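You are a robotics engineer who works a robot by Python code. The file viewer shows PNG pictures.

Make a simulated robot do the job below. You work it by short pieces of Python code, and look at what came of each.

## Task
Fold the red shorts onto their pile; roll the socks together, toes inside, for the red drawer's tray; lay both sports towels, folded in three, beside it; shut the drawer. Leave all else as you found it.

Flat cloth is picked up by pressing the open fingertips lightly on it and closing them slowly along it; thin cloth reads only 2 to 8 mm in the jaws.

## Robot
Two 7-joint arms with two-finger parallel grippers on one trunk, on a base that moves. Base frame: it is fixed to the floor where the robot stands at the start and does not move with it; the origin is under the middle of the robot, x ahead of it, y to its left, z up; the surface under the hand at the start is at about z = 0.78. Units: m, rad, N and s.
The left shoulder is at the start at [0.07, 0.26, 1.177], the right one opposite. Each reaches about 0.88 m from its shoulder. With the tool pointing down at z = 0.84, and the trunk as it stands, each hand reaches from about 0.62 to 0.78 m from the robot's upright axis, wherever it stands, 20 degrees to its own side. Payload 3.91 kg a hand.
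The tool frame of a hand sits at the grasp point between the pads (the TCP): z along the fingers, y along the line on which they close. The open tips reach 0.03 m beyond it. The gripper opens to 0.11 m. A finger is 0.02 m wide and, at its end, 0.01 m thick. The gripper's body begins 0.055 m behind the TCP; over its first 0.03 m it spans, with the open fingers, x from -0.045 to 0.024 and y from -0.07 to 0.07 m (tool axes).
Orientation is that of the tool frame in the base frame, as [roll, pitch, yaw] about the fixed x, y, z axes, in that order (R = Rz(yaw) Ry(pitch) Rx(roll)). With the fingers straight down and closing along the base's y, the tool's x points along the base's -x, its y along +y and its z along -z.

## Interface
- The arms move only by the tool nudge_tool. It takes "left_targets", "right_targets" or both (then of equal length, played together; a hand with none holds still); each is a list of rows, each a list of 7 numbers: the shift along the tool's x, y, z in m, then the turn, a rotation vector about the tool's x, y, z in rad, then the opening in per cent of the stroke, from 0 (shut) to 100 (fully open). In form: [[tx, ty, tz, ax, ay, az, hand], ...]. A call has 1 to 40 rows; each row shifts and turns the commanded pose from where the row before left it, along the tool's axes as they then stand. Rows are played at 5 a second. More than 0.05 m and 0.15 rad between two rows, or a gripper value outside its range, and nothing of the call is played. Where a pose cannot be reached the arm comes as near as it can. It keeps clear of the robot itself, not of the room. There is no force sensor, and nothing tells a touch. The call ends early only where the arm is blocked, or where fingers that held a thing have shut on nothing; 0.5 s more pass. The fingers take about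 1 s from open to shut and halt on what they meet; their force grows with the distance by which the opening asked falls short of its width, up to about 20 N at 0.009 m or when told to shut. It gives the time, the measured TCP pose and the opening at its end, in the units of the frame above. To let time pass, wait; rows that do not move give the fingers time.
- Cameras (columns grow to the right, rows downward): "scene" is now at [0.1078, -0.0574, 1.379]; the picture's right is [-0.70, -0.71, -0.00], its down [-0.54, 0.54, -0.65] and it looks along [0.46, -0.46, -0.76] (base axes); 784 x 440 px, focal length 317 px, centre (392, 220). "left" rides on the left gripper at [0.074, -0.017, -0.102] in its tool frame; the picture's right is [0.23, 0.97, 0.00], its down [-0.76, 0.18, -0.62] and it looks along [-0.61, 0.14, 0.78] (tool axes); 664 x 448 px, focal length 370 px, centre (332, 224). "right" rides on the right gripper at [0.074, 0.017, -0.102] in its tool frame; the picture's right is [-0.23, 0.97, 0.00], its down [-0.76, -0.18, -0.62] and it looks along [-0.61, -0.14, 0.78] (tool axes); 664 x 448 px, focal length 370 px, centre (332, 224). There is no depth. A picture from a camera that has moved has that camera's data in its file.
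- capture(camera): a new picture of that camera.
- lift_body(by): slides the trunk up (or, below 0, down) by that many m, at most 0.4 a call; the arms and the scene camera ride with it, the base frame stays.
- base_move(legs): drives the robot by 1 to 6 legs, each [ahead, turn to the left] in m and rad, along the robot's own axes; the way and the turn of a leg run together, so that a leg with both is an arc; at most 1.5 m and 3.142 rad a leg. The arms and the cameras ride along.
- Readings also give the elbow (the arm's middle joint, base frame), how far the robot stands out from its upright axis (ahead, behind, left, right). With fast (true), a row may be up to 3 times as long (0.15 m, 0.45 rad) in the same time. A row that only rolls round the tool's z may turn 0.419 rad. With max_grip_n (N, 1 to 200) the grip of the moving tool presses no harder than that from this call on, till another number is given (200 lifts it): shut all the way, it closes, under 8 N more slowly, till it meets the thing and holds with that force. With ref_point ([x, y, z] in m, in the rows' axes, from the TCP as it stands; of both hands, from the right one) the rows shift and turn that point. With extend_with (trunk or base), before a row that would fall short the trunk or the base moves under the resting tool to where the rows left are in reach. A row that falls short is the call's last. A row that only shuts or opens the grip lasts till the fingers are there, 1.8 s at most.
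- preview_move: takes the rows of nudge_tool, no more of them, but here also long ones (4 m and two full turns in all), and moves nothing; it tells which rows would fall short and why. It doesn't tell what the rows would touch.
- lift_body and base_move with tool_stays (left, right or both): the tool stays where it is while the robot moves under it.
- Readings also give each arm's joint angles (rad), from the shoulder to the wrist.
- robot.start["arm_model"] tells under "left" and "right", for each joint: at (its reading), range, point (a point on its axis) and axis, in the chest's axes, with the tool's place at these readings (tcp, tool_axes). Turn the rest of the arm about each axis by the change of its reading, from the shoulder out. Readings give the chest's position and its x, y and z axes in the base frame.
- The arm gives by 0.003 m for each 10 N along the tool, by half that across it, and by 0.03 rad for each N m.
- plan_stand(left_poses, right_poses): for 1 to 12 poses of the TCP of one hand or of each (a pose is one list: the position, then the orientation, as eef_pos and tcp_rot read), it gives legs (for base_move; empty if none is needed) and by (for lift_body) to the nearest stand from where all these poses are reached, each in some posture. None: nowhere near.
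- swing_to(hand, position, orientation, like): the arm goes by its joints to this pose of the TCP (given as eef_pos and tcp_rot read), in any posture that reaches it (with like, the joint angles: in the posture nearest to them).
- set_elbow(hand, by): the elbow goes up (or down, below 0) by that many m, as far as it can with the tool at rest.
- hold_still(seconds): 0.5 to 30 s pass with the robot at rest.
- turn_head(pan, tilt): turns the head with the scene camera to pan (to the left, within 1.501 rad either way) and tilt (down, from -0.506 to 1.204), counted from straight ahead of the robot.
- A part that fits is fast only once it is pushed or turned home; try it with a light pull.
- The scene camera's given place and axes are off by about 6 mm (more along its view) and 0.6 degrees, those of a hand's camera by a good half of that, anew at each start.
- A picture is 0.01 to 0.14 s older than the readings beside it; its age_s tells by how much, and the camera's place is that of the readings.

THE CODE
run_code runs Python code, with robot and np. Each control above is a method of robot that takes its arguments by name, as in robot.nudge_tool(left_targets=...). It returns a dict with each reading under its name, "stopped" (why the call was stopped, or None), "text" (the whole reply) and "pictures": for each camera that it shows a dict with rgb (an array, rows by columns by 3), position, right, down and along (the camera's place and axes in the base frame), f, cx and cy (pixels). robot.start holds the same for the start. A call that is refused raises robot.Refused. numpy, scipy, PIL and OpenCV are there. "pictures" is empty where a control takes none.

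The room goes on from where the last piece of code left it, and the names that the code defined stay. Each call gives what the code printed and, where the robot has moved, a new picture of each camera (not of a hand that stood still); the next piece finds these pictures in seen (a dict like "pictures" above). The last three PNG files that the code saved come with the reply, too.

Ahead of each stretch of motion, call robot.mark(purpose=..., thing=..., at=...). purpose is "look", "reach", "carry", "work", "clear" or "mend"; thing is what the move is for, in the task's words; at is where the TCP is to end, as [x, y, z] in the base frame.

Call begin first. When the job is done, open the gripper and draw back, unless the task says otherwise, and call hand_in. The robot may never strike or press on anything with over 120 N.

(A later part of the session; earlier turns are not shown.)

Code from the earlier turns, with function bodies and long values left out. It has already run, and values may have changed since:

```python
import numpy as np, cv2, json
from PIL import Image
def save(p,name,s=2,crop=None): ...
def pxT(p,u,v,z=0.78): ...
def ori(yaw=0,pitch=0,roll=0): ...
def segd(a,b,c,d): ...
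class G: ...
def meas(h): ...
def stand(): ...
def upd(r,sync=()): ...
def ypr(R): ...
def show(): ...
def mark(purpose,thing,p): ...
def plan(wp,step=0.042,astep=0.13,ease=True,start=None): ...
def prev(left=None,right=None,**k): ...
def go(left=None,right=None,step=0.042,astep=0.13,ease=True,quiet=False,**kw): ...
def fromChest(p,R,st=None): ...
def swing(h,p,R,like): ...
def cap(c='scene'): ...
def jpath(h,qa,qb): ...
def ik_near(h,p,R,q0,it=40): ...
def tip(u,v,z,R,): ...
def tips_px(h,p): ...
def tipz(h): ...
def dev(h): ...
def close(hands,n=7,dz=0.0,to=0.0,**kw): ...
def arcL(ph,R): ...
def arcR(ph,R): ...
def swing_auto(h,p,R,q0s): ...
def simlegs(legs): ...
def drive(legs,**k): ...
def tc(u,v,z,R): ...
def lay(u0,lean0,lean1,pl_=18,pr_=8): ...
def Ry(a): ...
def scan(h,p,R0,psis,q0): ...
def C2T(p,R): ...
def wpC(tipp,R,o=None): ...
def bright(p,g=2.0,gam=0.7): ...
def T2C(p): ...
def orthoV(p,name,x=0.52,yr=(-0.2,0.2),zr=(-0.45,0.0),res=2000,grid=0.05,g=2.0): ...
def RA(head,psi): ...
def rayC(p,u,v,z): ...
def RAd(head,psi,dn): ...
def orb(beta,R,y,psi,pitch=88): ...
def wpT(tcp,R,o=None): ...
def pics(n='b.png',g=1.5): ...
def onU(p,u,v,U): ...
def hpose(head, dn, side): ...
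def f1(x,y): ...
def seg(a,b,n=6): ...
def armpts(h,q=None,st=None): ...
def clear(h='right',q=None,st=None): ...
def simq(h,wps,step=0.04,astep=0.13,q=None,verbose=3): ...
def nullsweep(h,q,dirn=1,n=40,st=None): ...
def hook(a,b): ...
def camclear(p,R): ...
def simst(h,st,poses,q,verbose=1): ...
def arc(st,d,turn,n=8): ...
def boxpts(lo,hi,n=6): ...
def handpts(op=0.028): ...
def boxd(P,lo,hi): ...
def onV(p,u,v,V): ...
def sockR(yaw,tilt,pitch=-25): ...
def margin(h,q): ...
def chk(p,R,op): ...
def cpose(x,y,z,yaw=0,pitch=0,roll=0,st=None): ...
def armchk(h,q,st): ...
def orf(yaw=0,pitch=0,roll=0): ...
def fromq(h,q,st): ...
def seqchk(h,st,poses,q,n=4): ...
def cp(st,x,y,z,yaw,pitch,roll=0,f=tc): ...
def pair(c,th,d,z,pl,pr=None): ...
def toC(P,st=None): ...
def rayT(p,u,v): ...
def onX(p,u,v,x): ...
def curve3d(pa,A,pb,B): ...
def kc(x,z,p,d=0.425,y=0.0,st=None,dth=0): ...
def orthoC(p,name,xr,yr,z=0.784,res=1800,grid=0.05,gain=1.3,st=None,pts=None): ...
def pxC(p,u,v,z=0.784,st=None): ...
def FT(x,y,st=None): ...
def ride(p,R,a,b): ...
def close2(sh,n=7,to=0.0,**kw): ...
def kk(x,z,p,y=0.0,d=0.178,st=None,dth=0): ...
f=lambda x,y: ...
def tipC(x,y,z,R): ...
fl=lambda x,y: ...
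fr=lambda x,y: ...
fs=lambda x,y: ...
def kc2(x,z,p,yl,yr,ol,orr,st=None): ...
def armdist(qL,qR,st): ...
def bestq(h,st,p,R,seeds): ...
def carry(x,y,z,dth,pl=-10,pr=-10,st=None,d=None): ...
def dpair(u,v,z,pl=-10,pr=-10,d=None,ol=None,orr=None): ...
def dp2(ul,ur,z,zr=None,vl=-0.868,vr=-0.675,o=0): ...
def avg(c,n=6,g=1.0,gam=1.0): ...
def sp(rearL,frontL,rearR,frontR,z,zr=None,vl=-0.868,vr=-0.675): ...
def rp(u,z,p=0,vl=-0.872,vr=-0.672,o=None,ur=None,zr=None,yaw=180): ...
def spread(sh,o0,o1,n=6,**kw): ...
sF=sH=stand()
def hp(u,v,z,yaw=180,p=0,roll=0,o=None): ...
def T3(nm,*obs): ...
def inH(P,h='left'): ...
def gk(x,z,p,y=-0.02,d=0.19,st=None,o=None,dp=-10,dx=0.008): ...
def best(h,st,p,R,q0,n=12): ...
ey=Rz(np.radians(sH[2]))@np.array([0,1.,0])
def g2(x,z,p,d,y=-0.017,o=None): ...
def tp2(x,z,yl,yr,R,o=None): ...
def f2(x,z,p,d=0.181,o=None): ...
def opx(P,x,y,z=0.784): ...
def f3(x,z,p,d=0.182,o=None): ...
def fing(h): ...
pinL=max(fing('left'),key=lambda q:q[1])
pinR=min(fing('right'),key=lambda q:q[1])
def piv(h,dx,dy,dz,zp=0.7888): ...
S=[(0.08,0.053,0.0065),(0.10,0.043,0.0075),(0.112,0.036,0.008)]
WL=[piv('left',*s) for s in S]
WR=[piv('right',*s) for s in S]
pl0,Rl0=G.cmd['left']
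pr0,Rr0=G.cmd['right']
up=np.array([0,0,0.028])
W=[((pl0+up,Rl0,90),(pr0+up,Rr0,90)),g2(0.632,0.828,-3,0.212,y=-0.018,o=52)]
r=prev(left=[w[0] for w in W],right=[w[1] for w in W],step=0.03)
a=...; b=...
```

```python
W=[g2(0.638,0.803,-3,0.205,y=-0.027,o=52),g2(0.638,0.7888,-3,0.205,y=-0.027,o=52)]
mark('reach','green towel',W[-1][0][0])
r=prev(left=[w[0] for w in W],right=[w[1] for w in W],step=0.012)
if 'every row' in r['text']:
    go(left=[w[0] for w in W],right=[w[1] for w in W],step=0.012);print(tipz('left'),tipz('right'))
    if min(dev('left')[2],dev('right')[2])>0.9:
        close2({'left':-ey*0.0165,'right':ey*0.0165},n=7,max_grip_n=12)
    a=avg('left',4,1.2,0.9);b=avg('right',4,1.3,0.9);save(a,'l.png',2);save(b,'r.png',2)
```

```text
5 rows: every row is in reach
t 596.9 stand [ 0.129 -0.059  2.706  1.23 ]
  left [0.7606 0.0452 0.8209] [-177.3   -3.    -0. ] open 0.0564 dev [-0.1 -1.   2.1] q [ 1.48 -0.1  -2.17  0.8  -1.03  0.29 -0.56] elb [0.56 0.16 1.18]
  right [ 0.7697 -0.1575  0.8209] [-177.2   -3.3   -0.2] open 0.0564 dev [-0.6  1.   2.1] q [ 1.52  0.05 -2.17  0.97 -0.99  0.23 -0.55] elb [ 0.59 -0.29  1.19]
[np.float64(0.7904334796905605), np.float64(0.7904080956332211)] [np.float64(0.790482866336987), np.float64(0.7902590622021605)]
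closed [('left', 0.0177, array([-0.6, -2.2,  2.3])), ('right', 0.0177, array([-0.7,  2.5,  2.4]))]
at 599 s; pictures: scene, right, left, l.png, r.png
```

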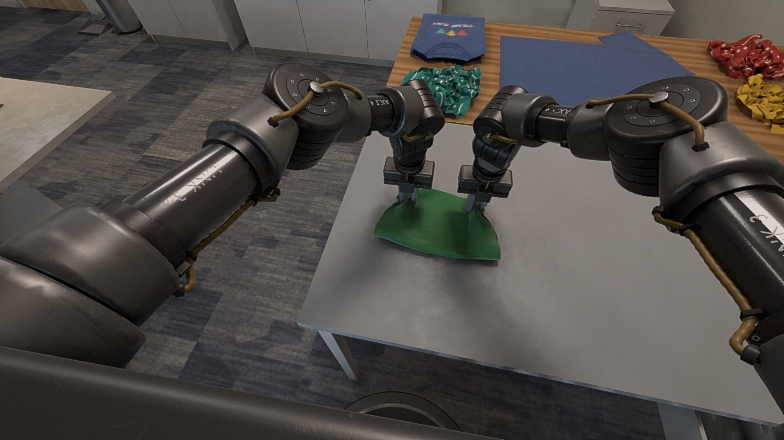

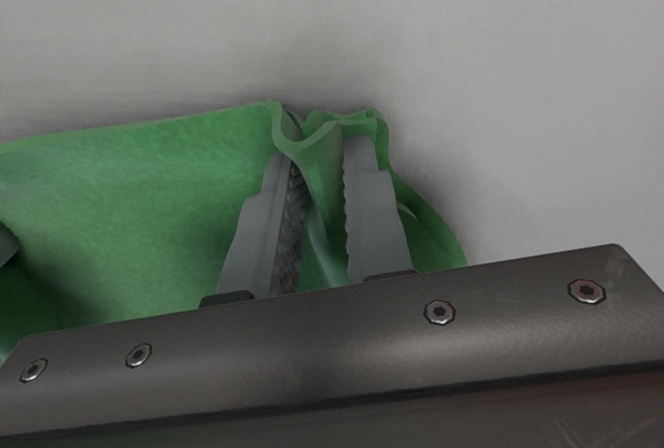

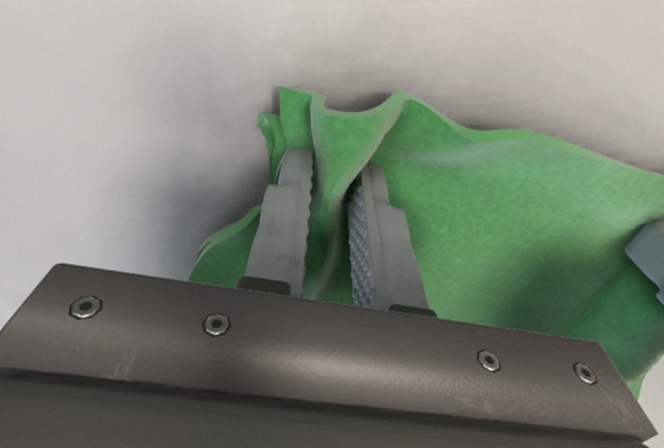

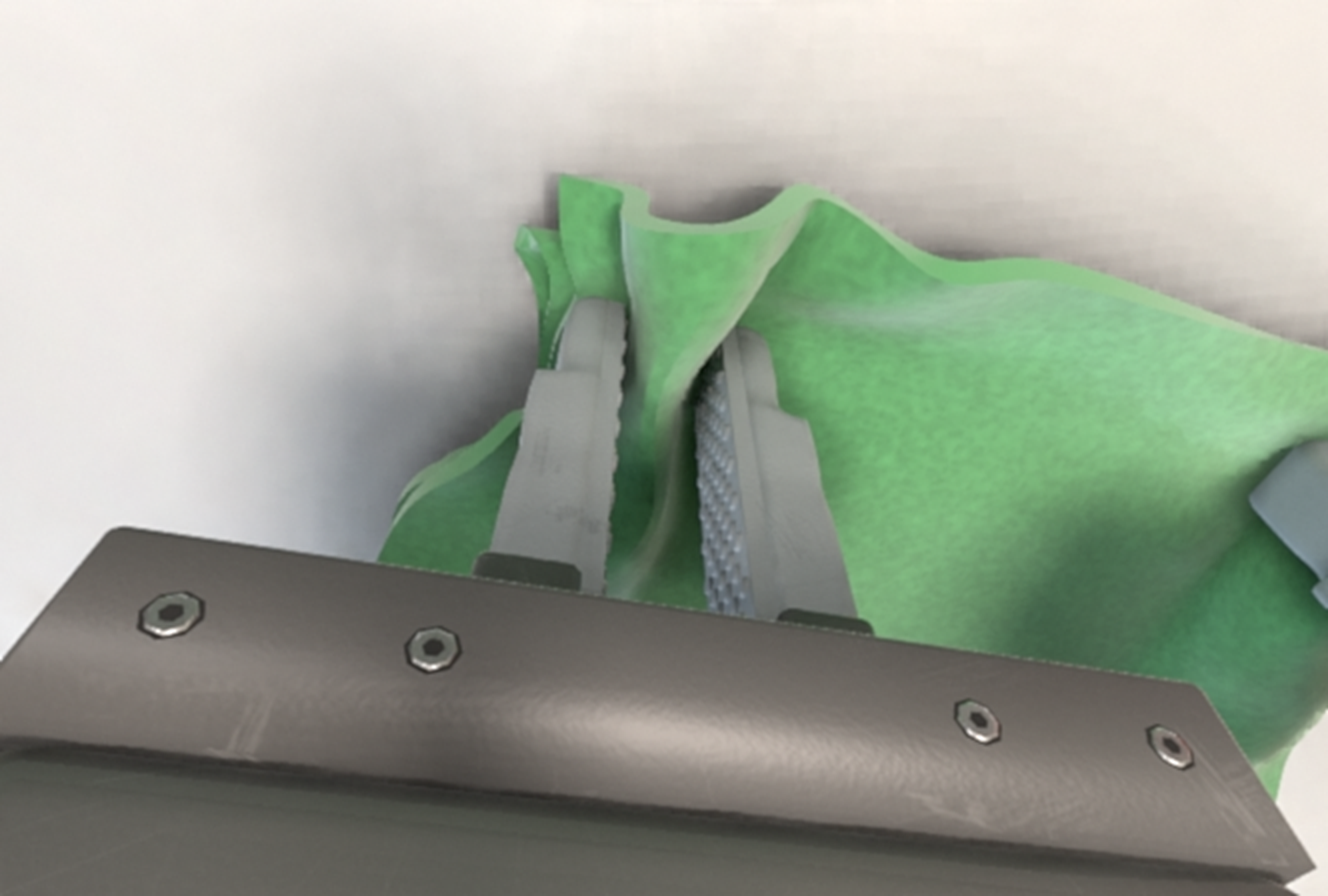

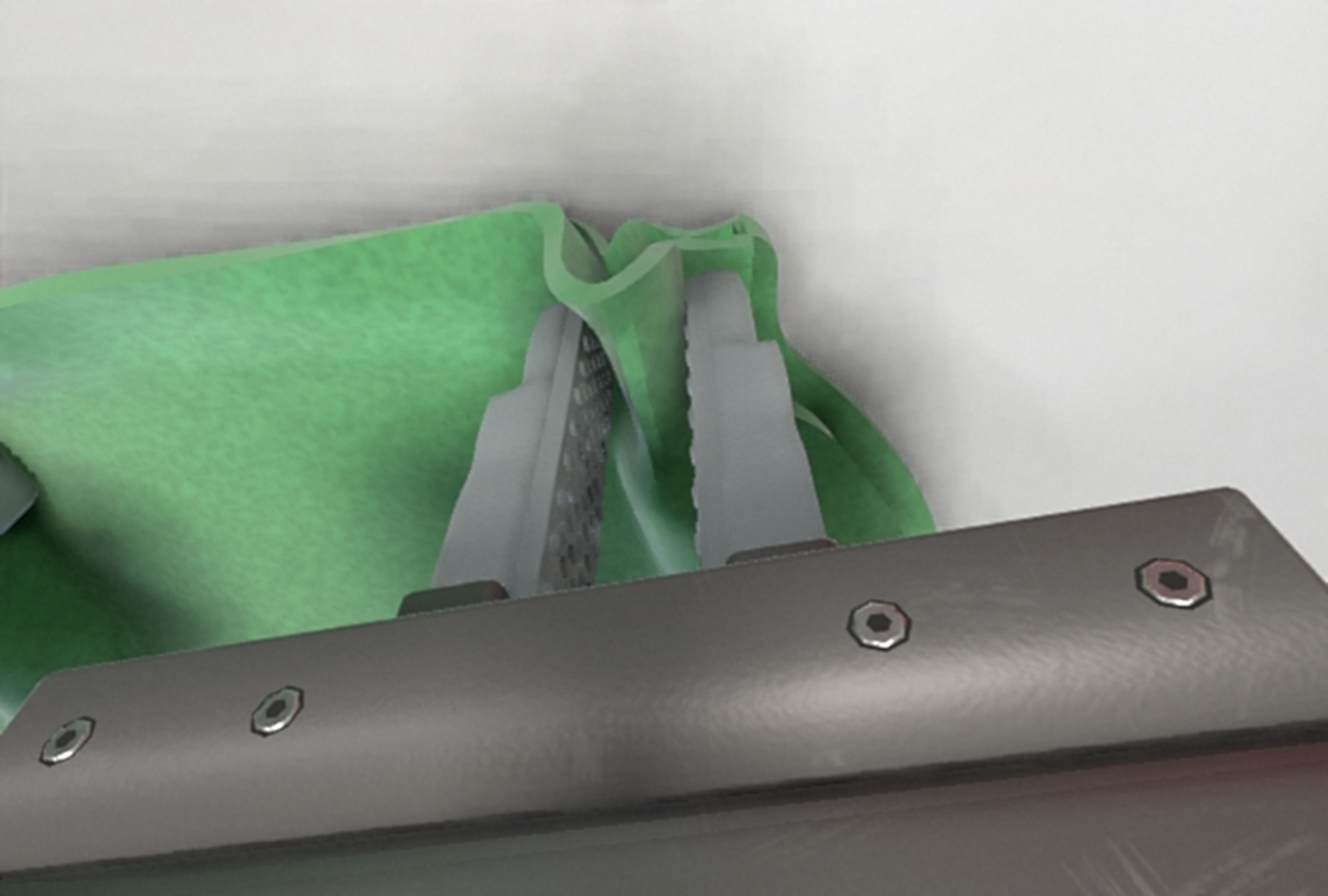

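```python
dG=0.172
def cg(x,y,z,dth,p=-3,st=None): 
    st=st or sH;return pair(FT(x,y,st),st[2]+90+dth,dG,z,p)
W=[cg(0.636,-0.027,0.83,0),cg(0.61,-0.027,0.905,0),cg(0.555,-0.033,0.955,14),cg(0.465,-0.045,0.96,55,-2),cg(0.41,-0.05,0.96,90,0)]
mark('carry','green towel',(0.24,-0.684,0.70))
r=prev(left=[w[0] for w in W],right=[w[1] for w in W],step=0.034,astep=0.11)
qL=simq('left',[w[0] for w in W],verbose=6);qR=simq('right',[w[1] for w in W],verbose=6)
st1=arc(stand(),0.127,-88.7);st2=arc(st1[-1],0.215,-1)
for s in st1[1::2]+st2[1::2]: print(np.round(s,3),armchk('right',qR,s),armchk('left',qL,s)['palm'])
```

```text
20 rows: every row is in reach
0 0.0 [ 1.51 -0.12 -2.15  0.81 -1.07  0.29 -0.54] 0.839 elb [0.56 0.15 1.19] wr [0.75 0.03 1.03]
6 0.0 [ 1.75  0.1  -1.77  1.67 -1.39  0.12  0.37] 0.839 elb [0.56 0.23 1.29] wr [0.62 0.   1.18]
12 0.0 [ 1.75 -0.07 -1.67  2.01 -1.42  0.11  1.64] 0.801 elb [0.56 0.17 1.29] wr [ 0.5  -0.06  1.18]
0 0.0 [ 1.54  0.03 -2.16  0.97 -1.02  0.25 -0.53] 0.485 elb [ 0.59 -0.28  1.2 ] wr [ 0.76 -0.14  1.03]
6 0.0 [ 1.86  0.22 -2.02  1.58 -1.16  0.24 -0.62] 0.485 elb [ 0.58 -0.35  1.33] wr [ 0.69 -0.15  1.18]
12 0.0 [ 1.92  0.16 -2.06  1.7  -1.08  0.28 -1.18] 0.485 elb [ 0.57 -0.33  1.35] wr [ 0.65 -0.12  1.18]
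[  0.16   -0.064 -19.469   1.23 ] {'palm': 0.417, 'drawer': 0.397, 'table': 0.18} 0.637
[  0.187  -0.08  -41.644   1.23 ] {'palm': 0.366, 'drawer': 0.265, 'table': 0.18} 0.517
[  0.206  -0.105 -63.819   1.23 ] {'palm': 0.334, 'drawer': 0.215, 'table': 0.18} 0.395
[  0.214  -0.135 -85.994   1.23 ] {'palm': 0.178, 'drawer': 0.215, 'table': 0.267} 0.293
[  0.218  -0.189 -86.244   1.23 ] {'palm': 0.156, 'drawer': 0.215, 'table': 0.266} 0.251
[  0.221  -0.243 -86.494   1.23 ] {'palm': 0.146, 'drawer': 0.215, 'table': 0.265} 0.212
[  0.224  -0.296 -86.744   1.23 ] {'palm': 0.149, 'drawer': 0.215, 'table': 0.264} 0.179
[  0.227  -0.35  -86.994   1.23 ] {'palm': 0.153, 'drawer': 0.215, 'table': 0.264} 0.155
at 599 s; pictures: scene
```

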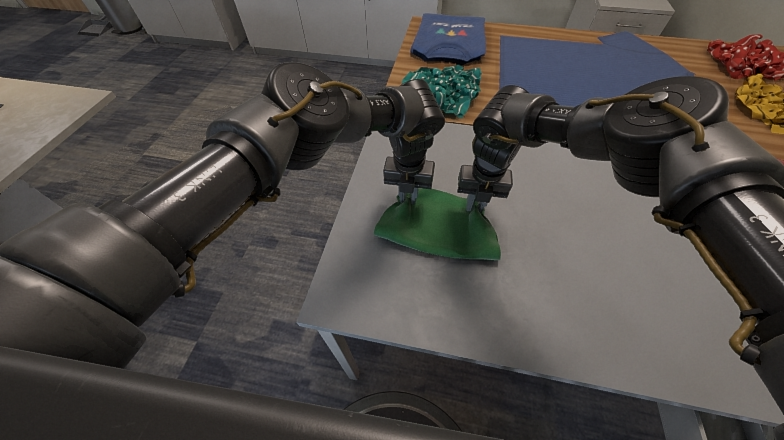

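```python
go(left=[w[0] for w in W],right=[w[1] for w in W],step=0.034,astep=0.11)
ps=avg('scene',6,1.4,0.9);save(ps,'s.png',5,crop=(330,150,560,380))
```

```text
t 604.1 stand [ 0.129 -0.059  2.706  1.23 ]
  left [ 0.457  -0.0935  0.9897] [-87.7   0.1   0.5] open 0.0135 dev [ 2.5  0.4 -0.3] q [ 1.85 -0.2  -1.74  2.05 -1.24  0.13  2.24] elb [0.54 0.12 1.33]
  right [ 0.6238 -0.0844  0.9883] [-87.5  -0.2  -0.6] open 0.015 dev [-2.5  1.4 -1.7] q [ 1.96  0.06 -2.09  1.74 -1.01  0.31 -1.46] elb [ 0.57 -0.29  1.36]
at 604 s; pictures: scene, right, left, s.png
```

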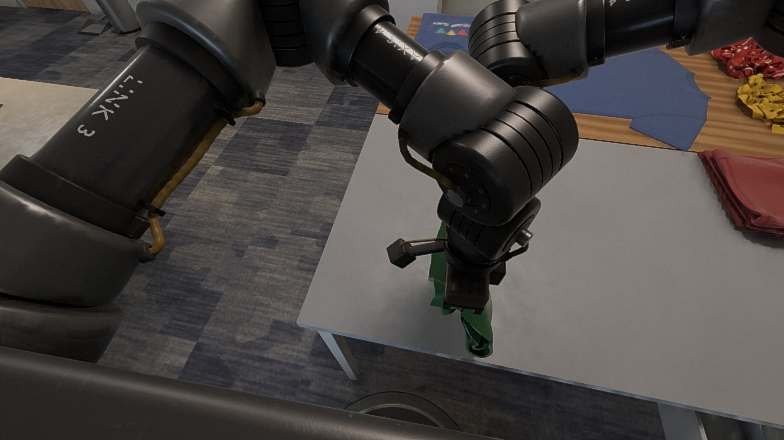

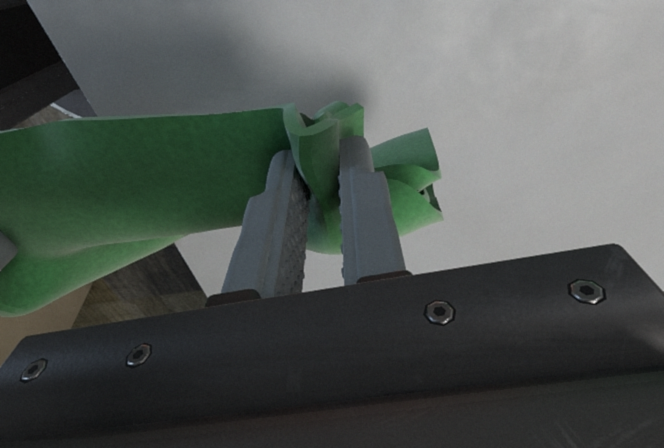

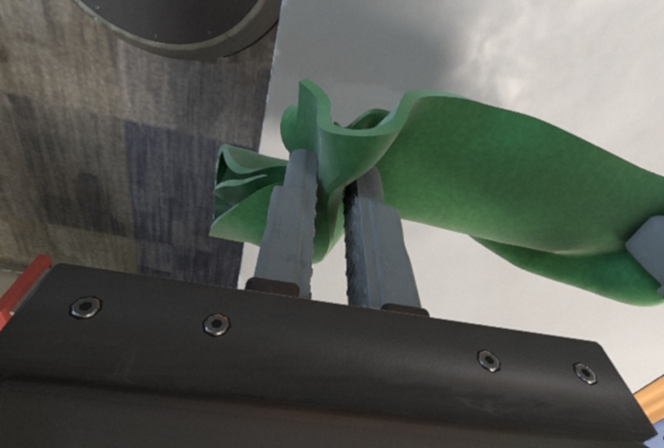

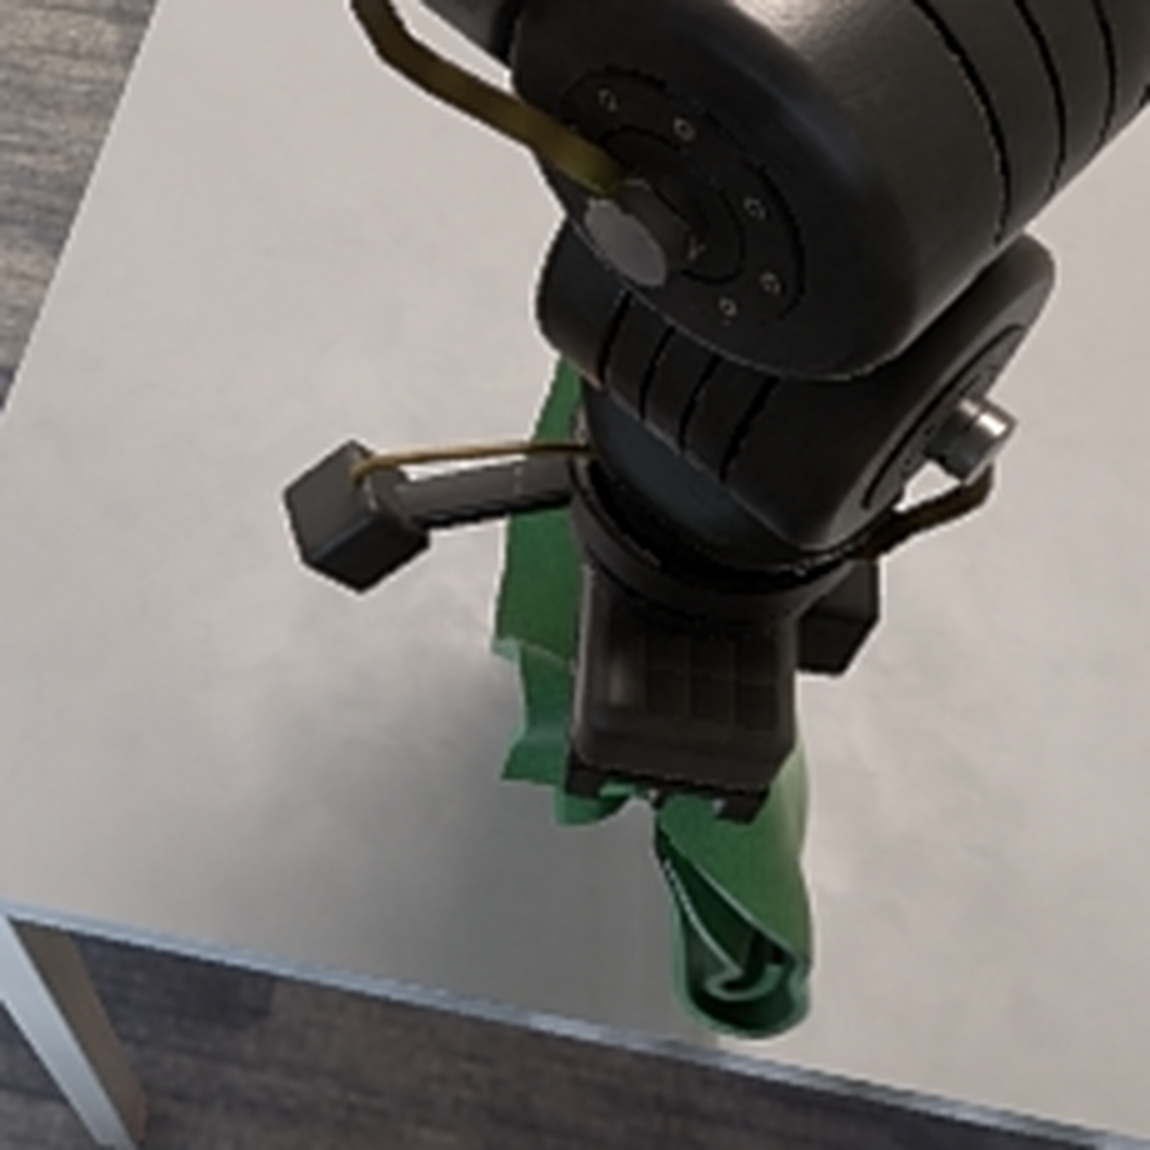

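```python
dG=0.168
w=cg(0.41,-0.05,0.96,90,0);go(left=[w[0]],right=[w[1]],quiet=True);print(dev('left'),dev('right'))
drive([[0.125,-88.5],[0.215,-0.5]])
print(clear('right'),clear('left'))
ps=avg('scene',6,1.6,0.85);save(ps,'s.png',4,crop=(300,150,600,440))
```

```text
[ 1.6 -0.  -0.7] [-1.6  0.7 -1.8]
  -> 0.213 -0.134 -85.8
  -> 0.228 -0.349 -86.3
t 611.9 stand [  0.247  -0.346 -82.264   1.23 ]
  left [ 0.2407 -0.6792  0.9888] [-1.725e+02  1.000e-01  3.000e-01] open 0.012 dev [0. 0. 0.] q [ 1.85 -0.2  -1.75  2.05 -1.24  0.13  2.24] elb [ 0.46 -0.74  1.33]
  right [ 0.2627 -0.8416  0.9875] [-172.4   -0.    -0.7] open 0.0132 dev [0. 0. 0.] q [ 1.96  0.06 -2.09  1.75 -1.02  0.31 -1.46] elb [ 0.05 -0.8   1.36]
(np.float64(0.207), array([ 0.26, -0.84,  0.96])) (np.float64(0.196), array([ 0.24, -0.68,  0.96]))
at 612 s; pictures: scene, right, left, s.png
```

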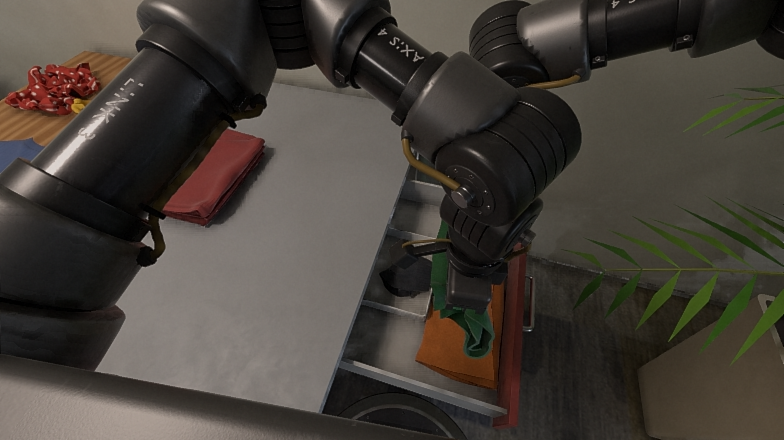

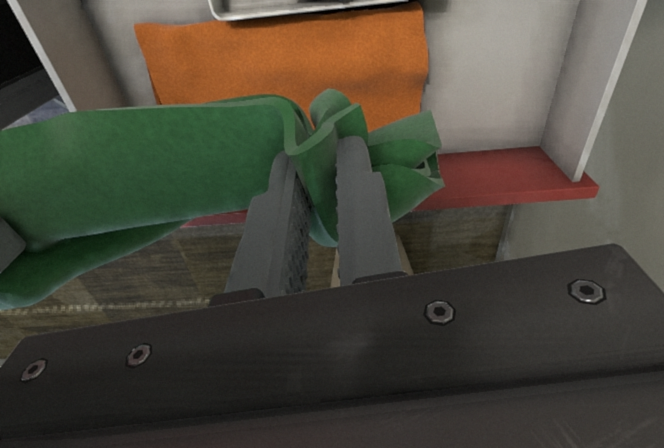

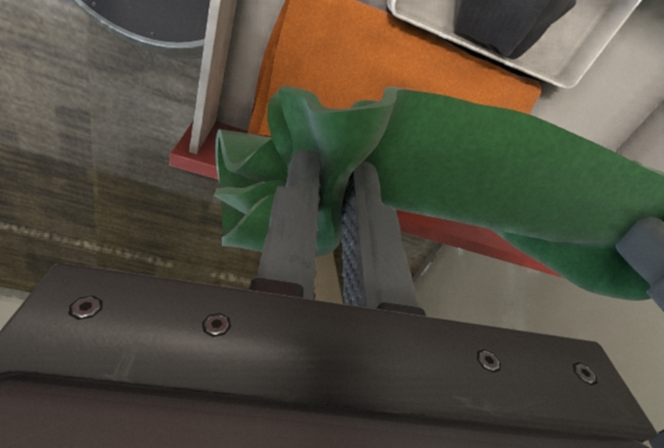

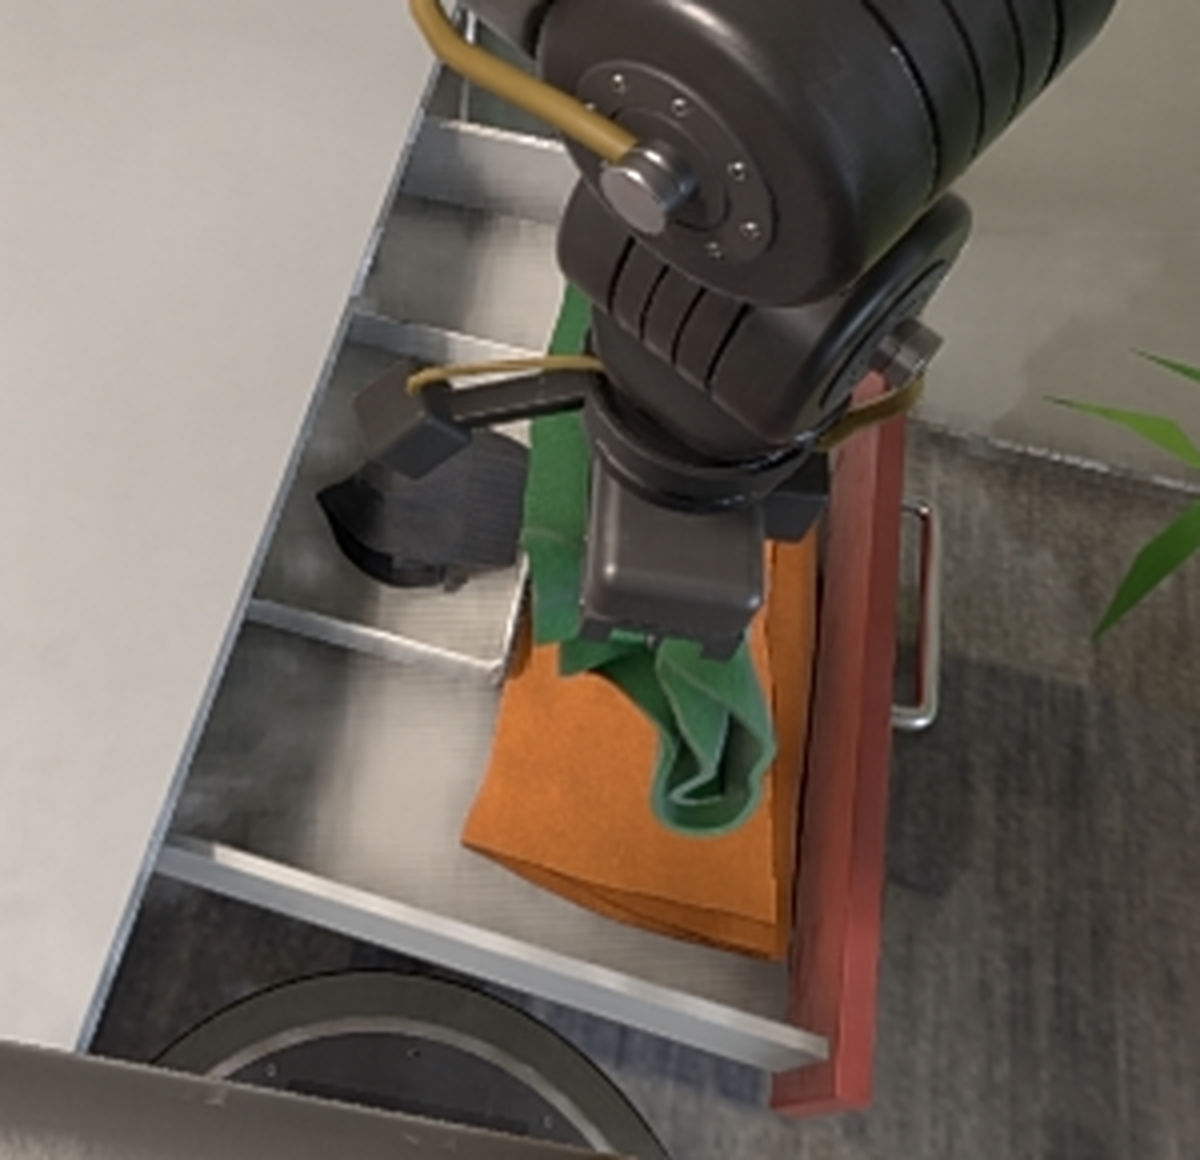

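```python
a=avg('left',4,1.3,0.85);b=avg('right',4,1.5,0.85);save(a,'l.png',4,crop=(190,70,430,290));save(b,'r.png',4,crop=(260,70,480,270))
ps=avg('scene',10,1.8,0.8);save(ps,'s.png',14,crop=(425,295,505,365))
def dg(u,z,p,vc=-0.768,d=0.166,o=None):
    R=ori(180,p);return (tc(u,vc+d/2,z,R),R,o),(tc(u,vc-d/2,z,R),R,o)
W=[dg(0.20,0.90,8),dg(0.168,0.825,12),dg(0.19,0.775,9),dg(0.22,0.73,3),dg(0.238,0.68,-3)]
r=prev(left=[w[0] for w in W],right=[w[1] for w in W],step=0.025)
for k in (2,5):
  for i,h in enumerate(('left','right')):
    q=simq(h,[w[i] for w in W[:k]],verbose=1000);print(k,h,q.round(2),armchk(h,q,stand()))
```

```text
14 rows: every row is in reach
0 0.0 [ 1.81 -0.21 -1.77  2.01 -1.21  0.08  2.17] 0.177 elb [ 0.45 -0.75  1.31] wr [ 0.24 -0.68  1.16]
2 left [ 1.52 -0.26 -1.96  1.79 -1.01 -0.19  1.87] {'palm': 0.115, 'drawer': 0.078, 'table': 0.185}
0 0.0 [ 1.95  0.07 -2.12  1.76 -1.03  0.29 -1.46] 0.187 elb [ 0.05 -0.81  1.35] wr [ 0.25 -0.85  1.17]
2 right [ 1.73  0.05 -2.31  1.67 -1.04  0.12 -1.43] {'palm': 0.091, 'drawer': 0.078, 'table': 0.185}
0 0.0 [ 1.81 -0.21 -1.77  2.01 -1.21  0.08  2.17] 0.176 elb [ 0.45 -0.75  1.31] wr [ 0.24 -0.68  1.16]
5 left [ 1.28 -0.34 -2.26  1.47 -1.02 -0.21  1.72] {'palm': 0.164, 'drawer': -0.054, 'table': 0.084}
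0 0.0 [ 1.94  0.07 -2.12  1.76 -1.03  0.29 -1.46] 0.185 elb [ 0.05 -0.81  1.35] wr [ 0.25 -0.85  1.17]
5 right [ 1.4   0.02 -2.35  1.34 -0.72 -0.01 -1.62] {'palm': 0.147, 'drawer': -0.054, 'table': 0.084}
at 613 s; pictures: scene, l.png, r.png, s.png
```

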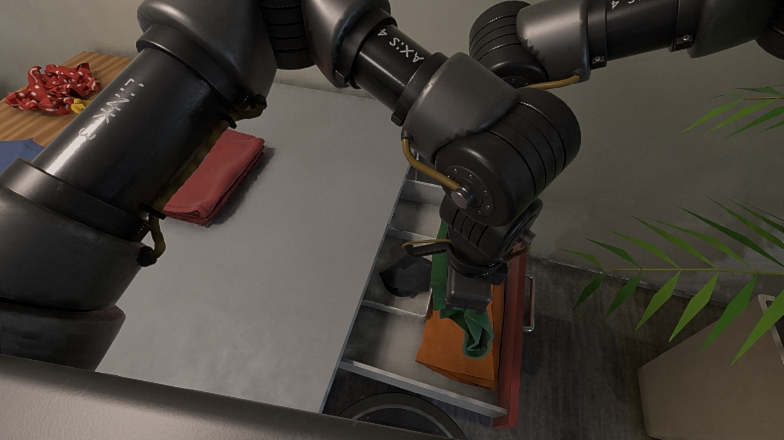

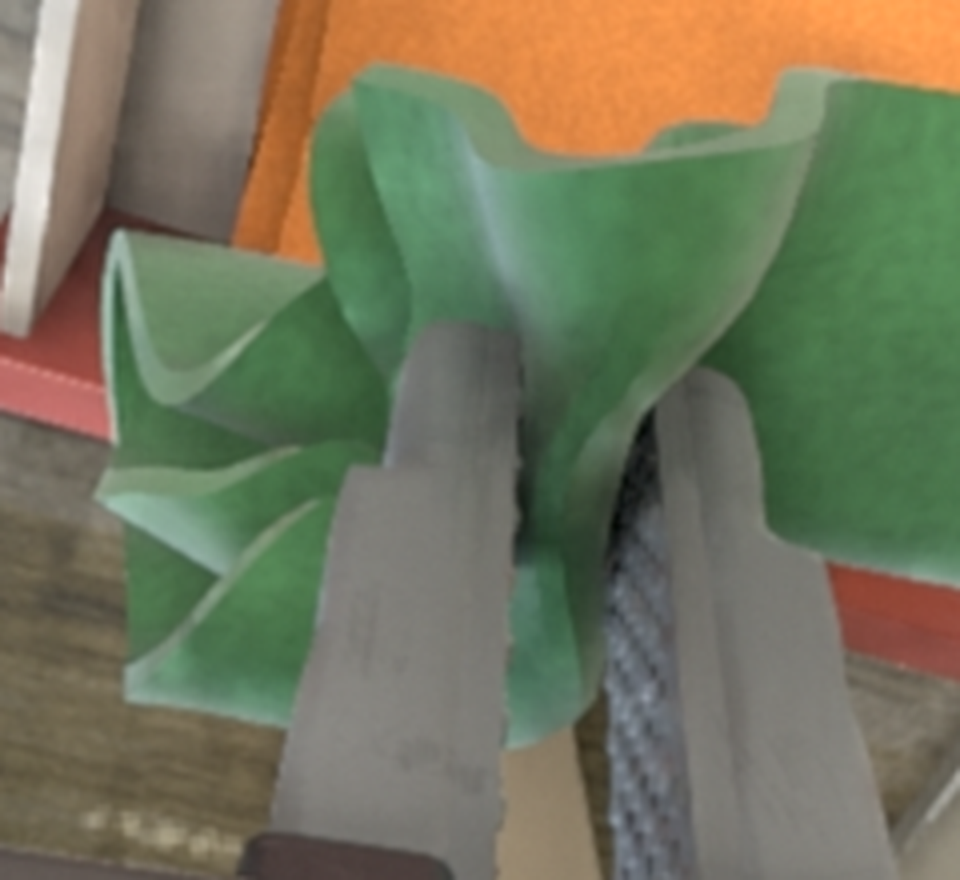

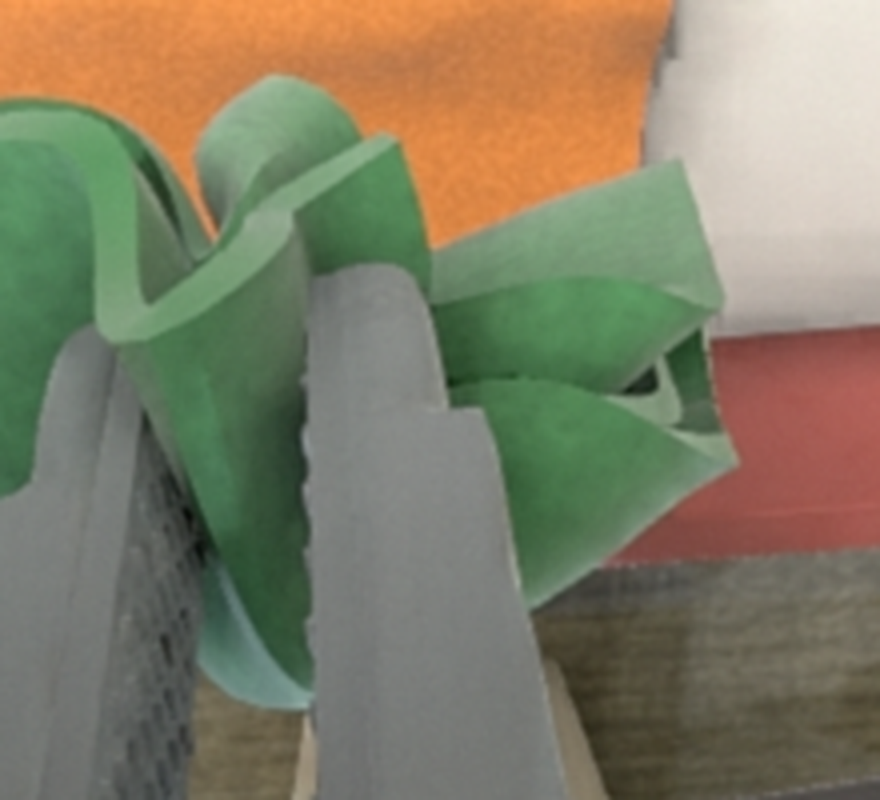

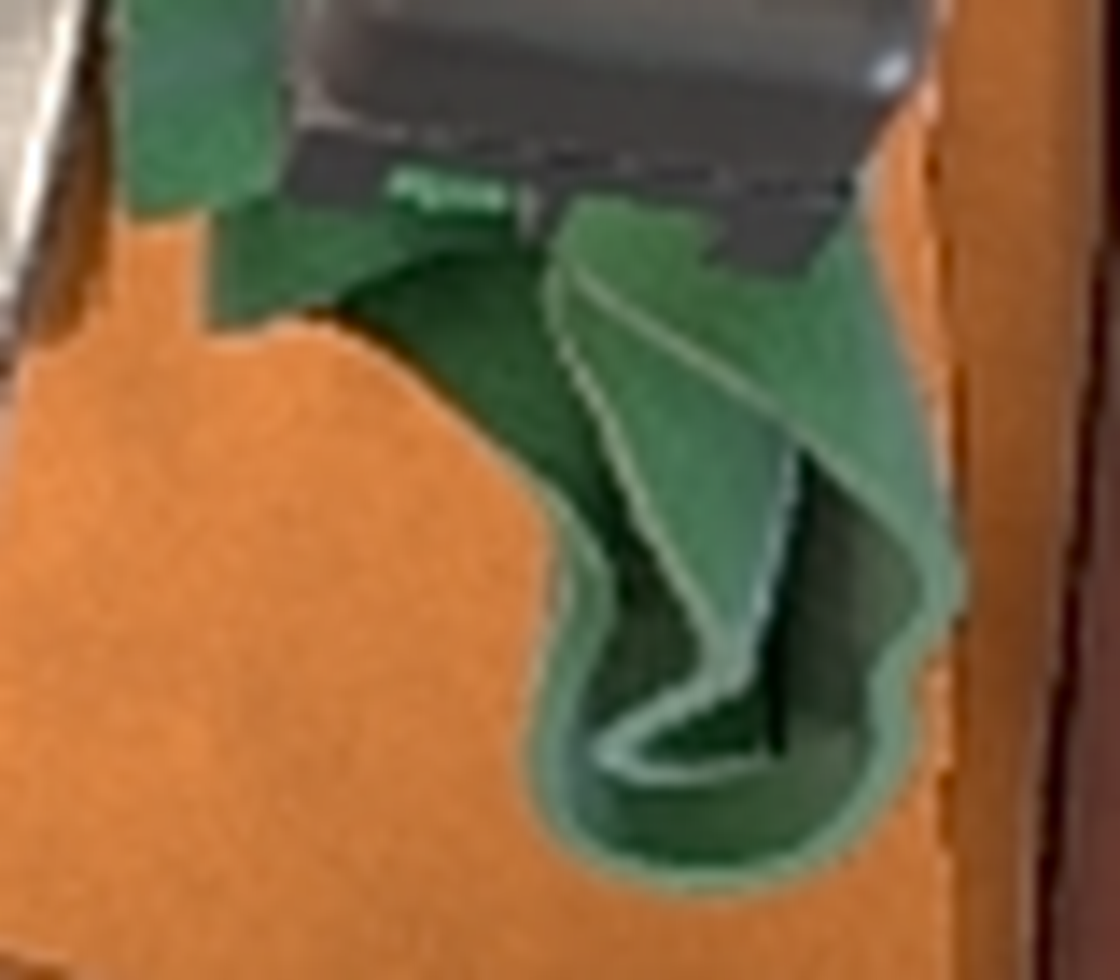

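```python
W=[dg(0.185,0.915,10),dg(0.124,0.868,18),dg(0.128,0.835,18)]
mark('carry','green towel',W[-1][0][0])
r=prev(left=[w[0] for w in W],right=[w[1] for w in W],step=0.025)
for i,h in enumerate(('left','right')):
    q=simq(h,[w[i] for w in W],verbose=1000);print(h,q.round(2),armchk(h,q,stand()))
if 'every row' in r['text']:
    go(left=[w[0] for w in W],right=[w[1] for w in W],step=0.025)
    ps=avg('scene',10,1.8,0.8);save(ps,'s.png',8,crop=(430,270,570,420))
    a=avg('left',4,1.3,0.85);b=avg('right',4,1.5,0.85);save(a,'l.png',2);save(b,'r.png',2)
```

```text
9 rows: every row is in reach
0 0.0 [ 1.82 -0.21 -1.76  2.01 -1.21  0.09  2.18] 0.176 elb [ 0.46 -0.75  1.31] wr [ 0.24 -0.68  1.17]
left [ 1.5  -0.28 -1.93  1.75 -0.94 -0.22  1.83] {'palm': 0.079, 'drawer': 0.087, 'table': 0.205}
0 0.0 [ 1.95  0.07 -2.12  1.76 -1.03  0.3  -1.46] 0.184 elb [ 0.05 -0.81  1.36] wr [ 0.25 -0.85  1.17]
right [ 1.75  0.06 -2.35  1.71 -1.1   0.14 -1.43] {'palm': 0.052, 'drawer': 0.087, 'table': 0.205}
t 615.0 stand [  0.247  -0.346 -82.264   1.23 ]
  left [ 0.1373 -0.6854  0.8639] [-180.    18.     0.5] open 0.0117 dev [-0.  -0.4  0.4] q [ 1.5  -0.28 -1.93  1.76 -0.94 -0.23  1.84] elb [ 0.43 -0.75  1.2 ]
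  right [ 0.1369 -0.8481  0.864 ] [-179.7   17.7   -0.3] open 0.0129 dev [-0.3  2.9  0.5] q [ 1.73  0.09 -2.29  1.7  -1.16  0.11 -1.45] elb [ 0.04 -0.83  1.27]
at 615 s; pictures: scene, right, left, s.png, l.png, r.png
```

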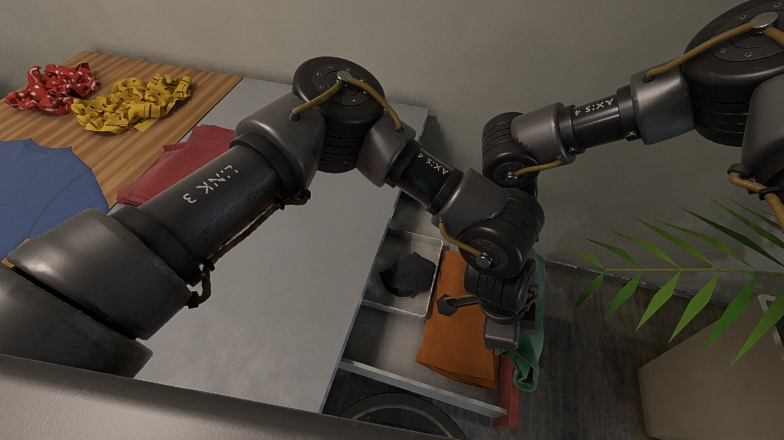

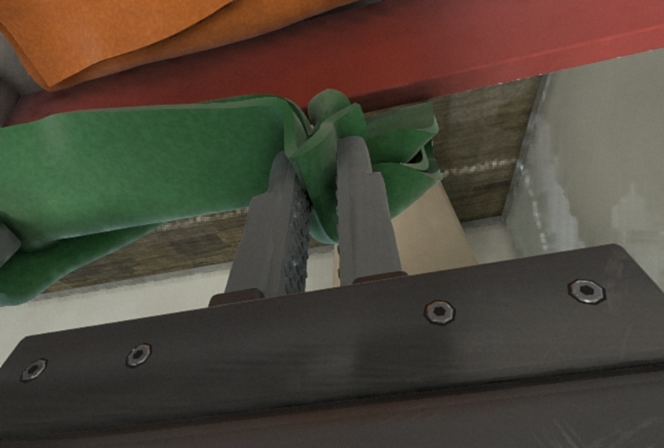

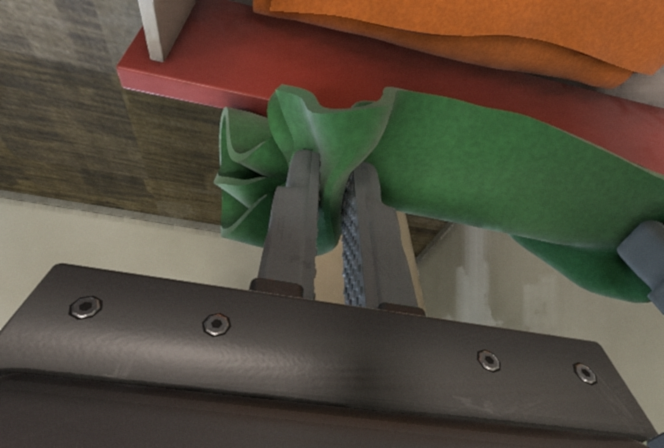

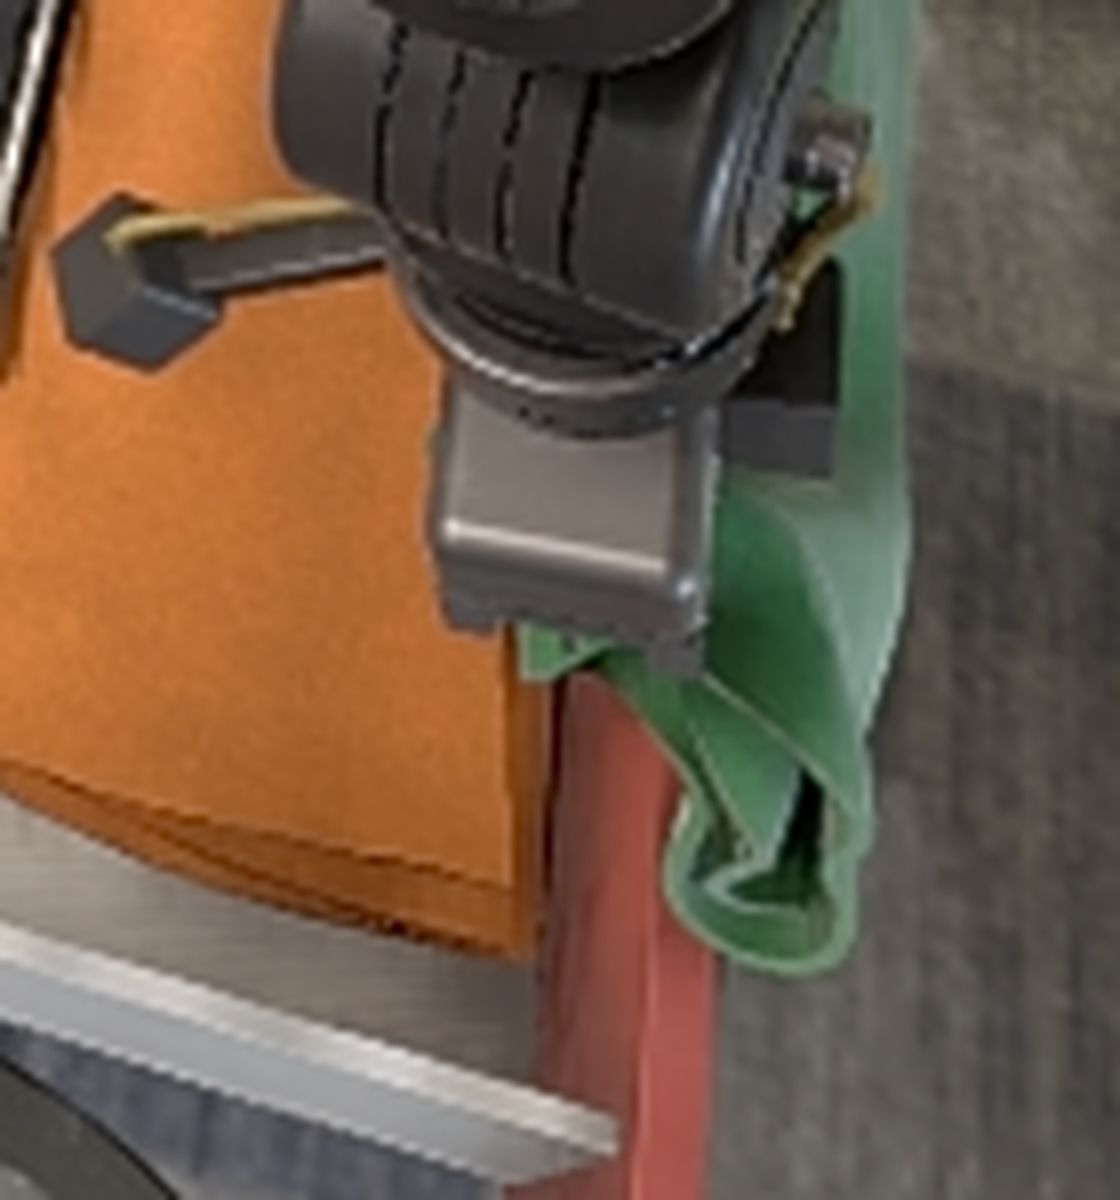

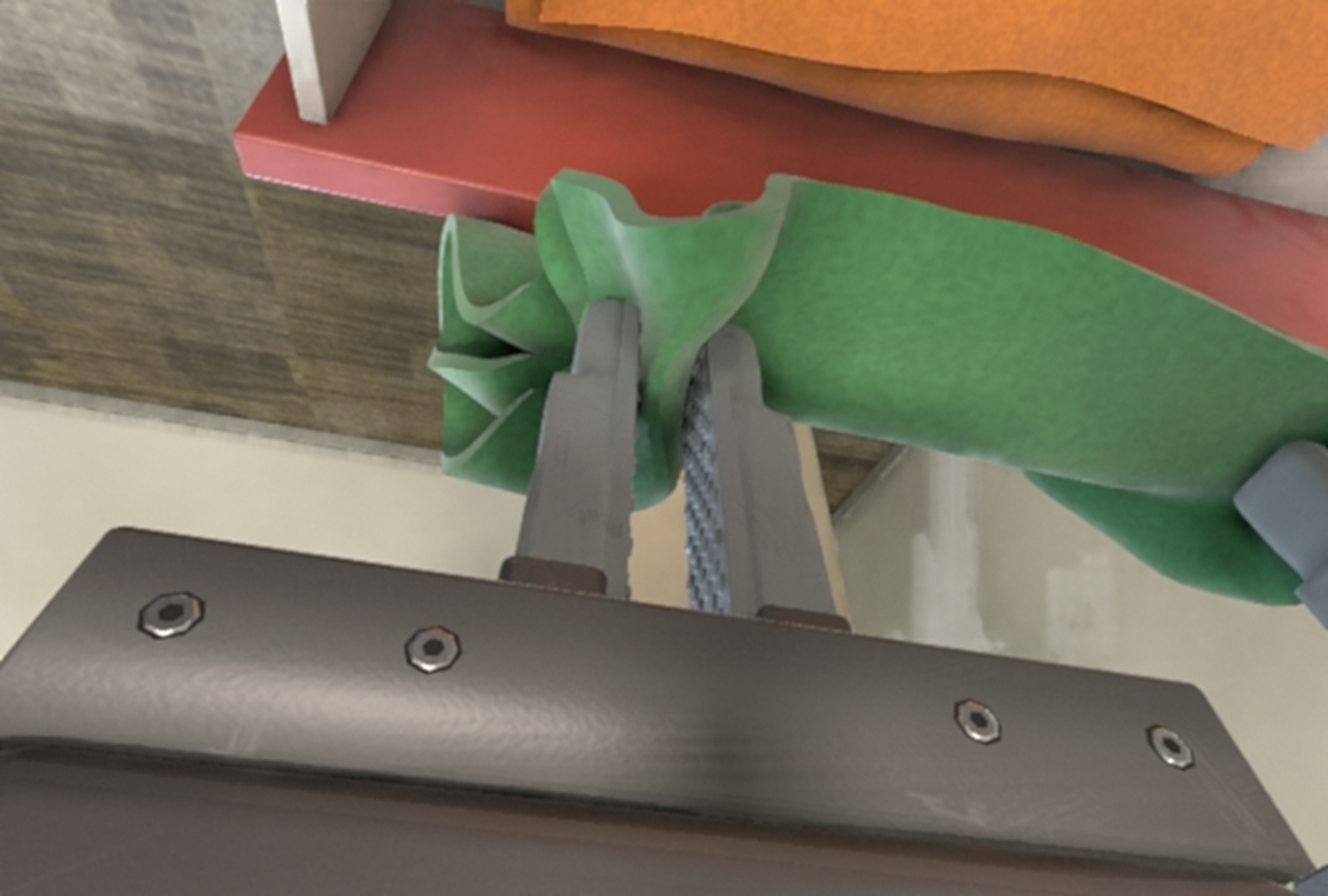

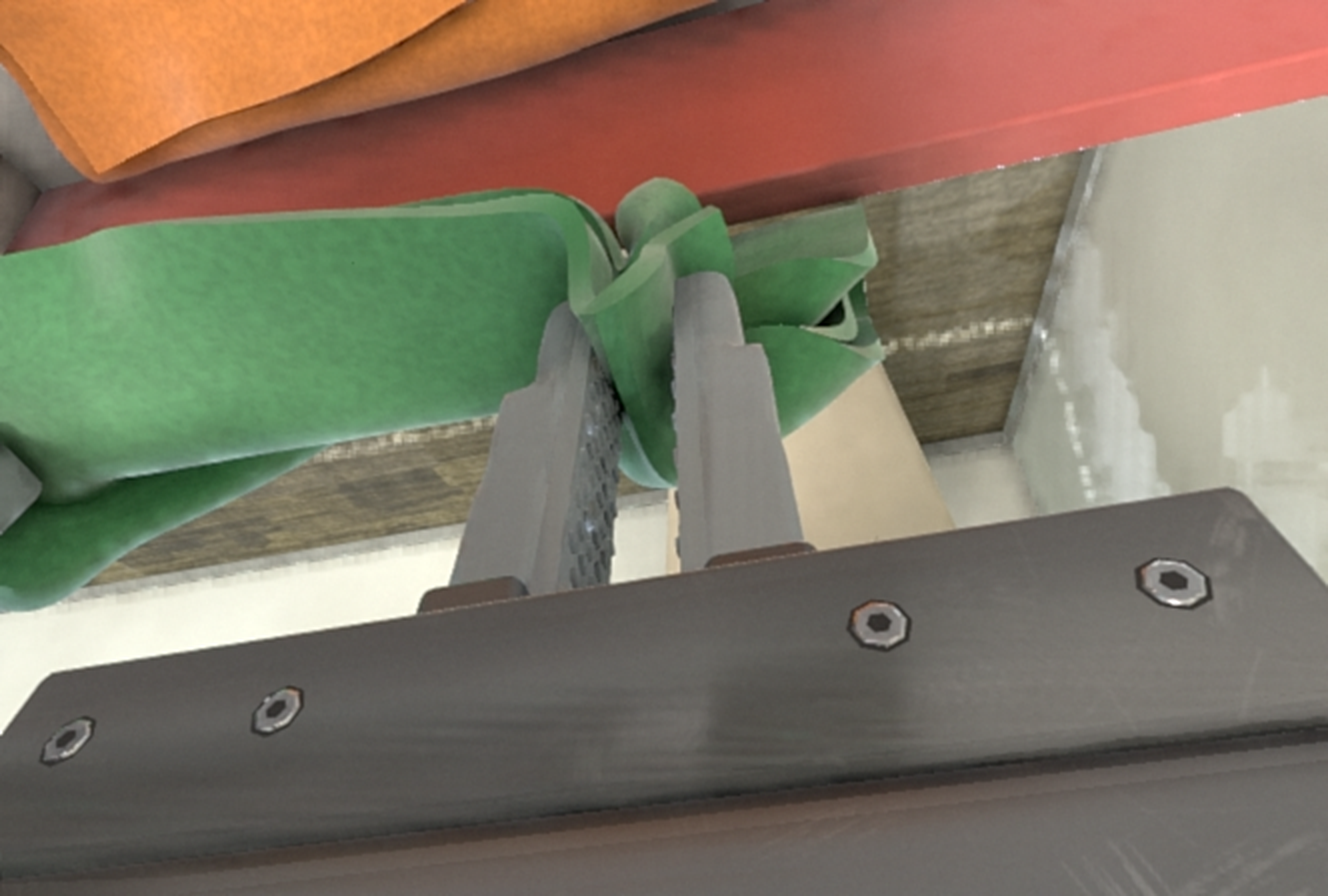

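```python
W=[dg(0.148,0.788,15),dg(0.183,0.745,9),dg(0.215,0.708,3),dg(0.236,0.688,-2)]
mark('carry','green towel',W[-1][0][0])
r=prev(left=[w[0] for w in W],right=[w[1] for w in W],step=0.018)
if 'every row' in r['text']:
    go(left=[w[0] for w in W],right=[w[1] for w in W],step=0.018)
    ps=avg('scene',10,1.8,0.8);save(ps,'s.png',8,crop=(400,260,540,410))
    a=avg('left',4,1.3,0.85);b=avg('right',4,1.5,0.85);save(a,'l.png',2);save(b,'r.png',2)
```

```text
11 rows: every row is in reach
t 618.1 stand [  0.247  -0.346 -82.264   1.232]
  left [ 0.2337 -0.6855  0.7193] [-179.8   -1.8    0.4] open 0.0117 dev [-1.3 -0.5  1.3] q [ 1.19 -0.26 -2.07  1.48 -1.17 -0.33  1.64] elb [ 0.43 -0.72  1.08]
  right [ 0.2346 -0.8481  0.719 ] [-1.798e+02 -1.900e+00 -1.000e-01] open 0.0132 dev [-0.3  2.9  1. ] q [ 1.35  0.07 -2.18  1.34 -0.88 -0.08 -1.7 ] elb [ 0.05 -0.81  1.13]
at 618 s; pictures: scene, right, left, s.png, l.png, r.png
```

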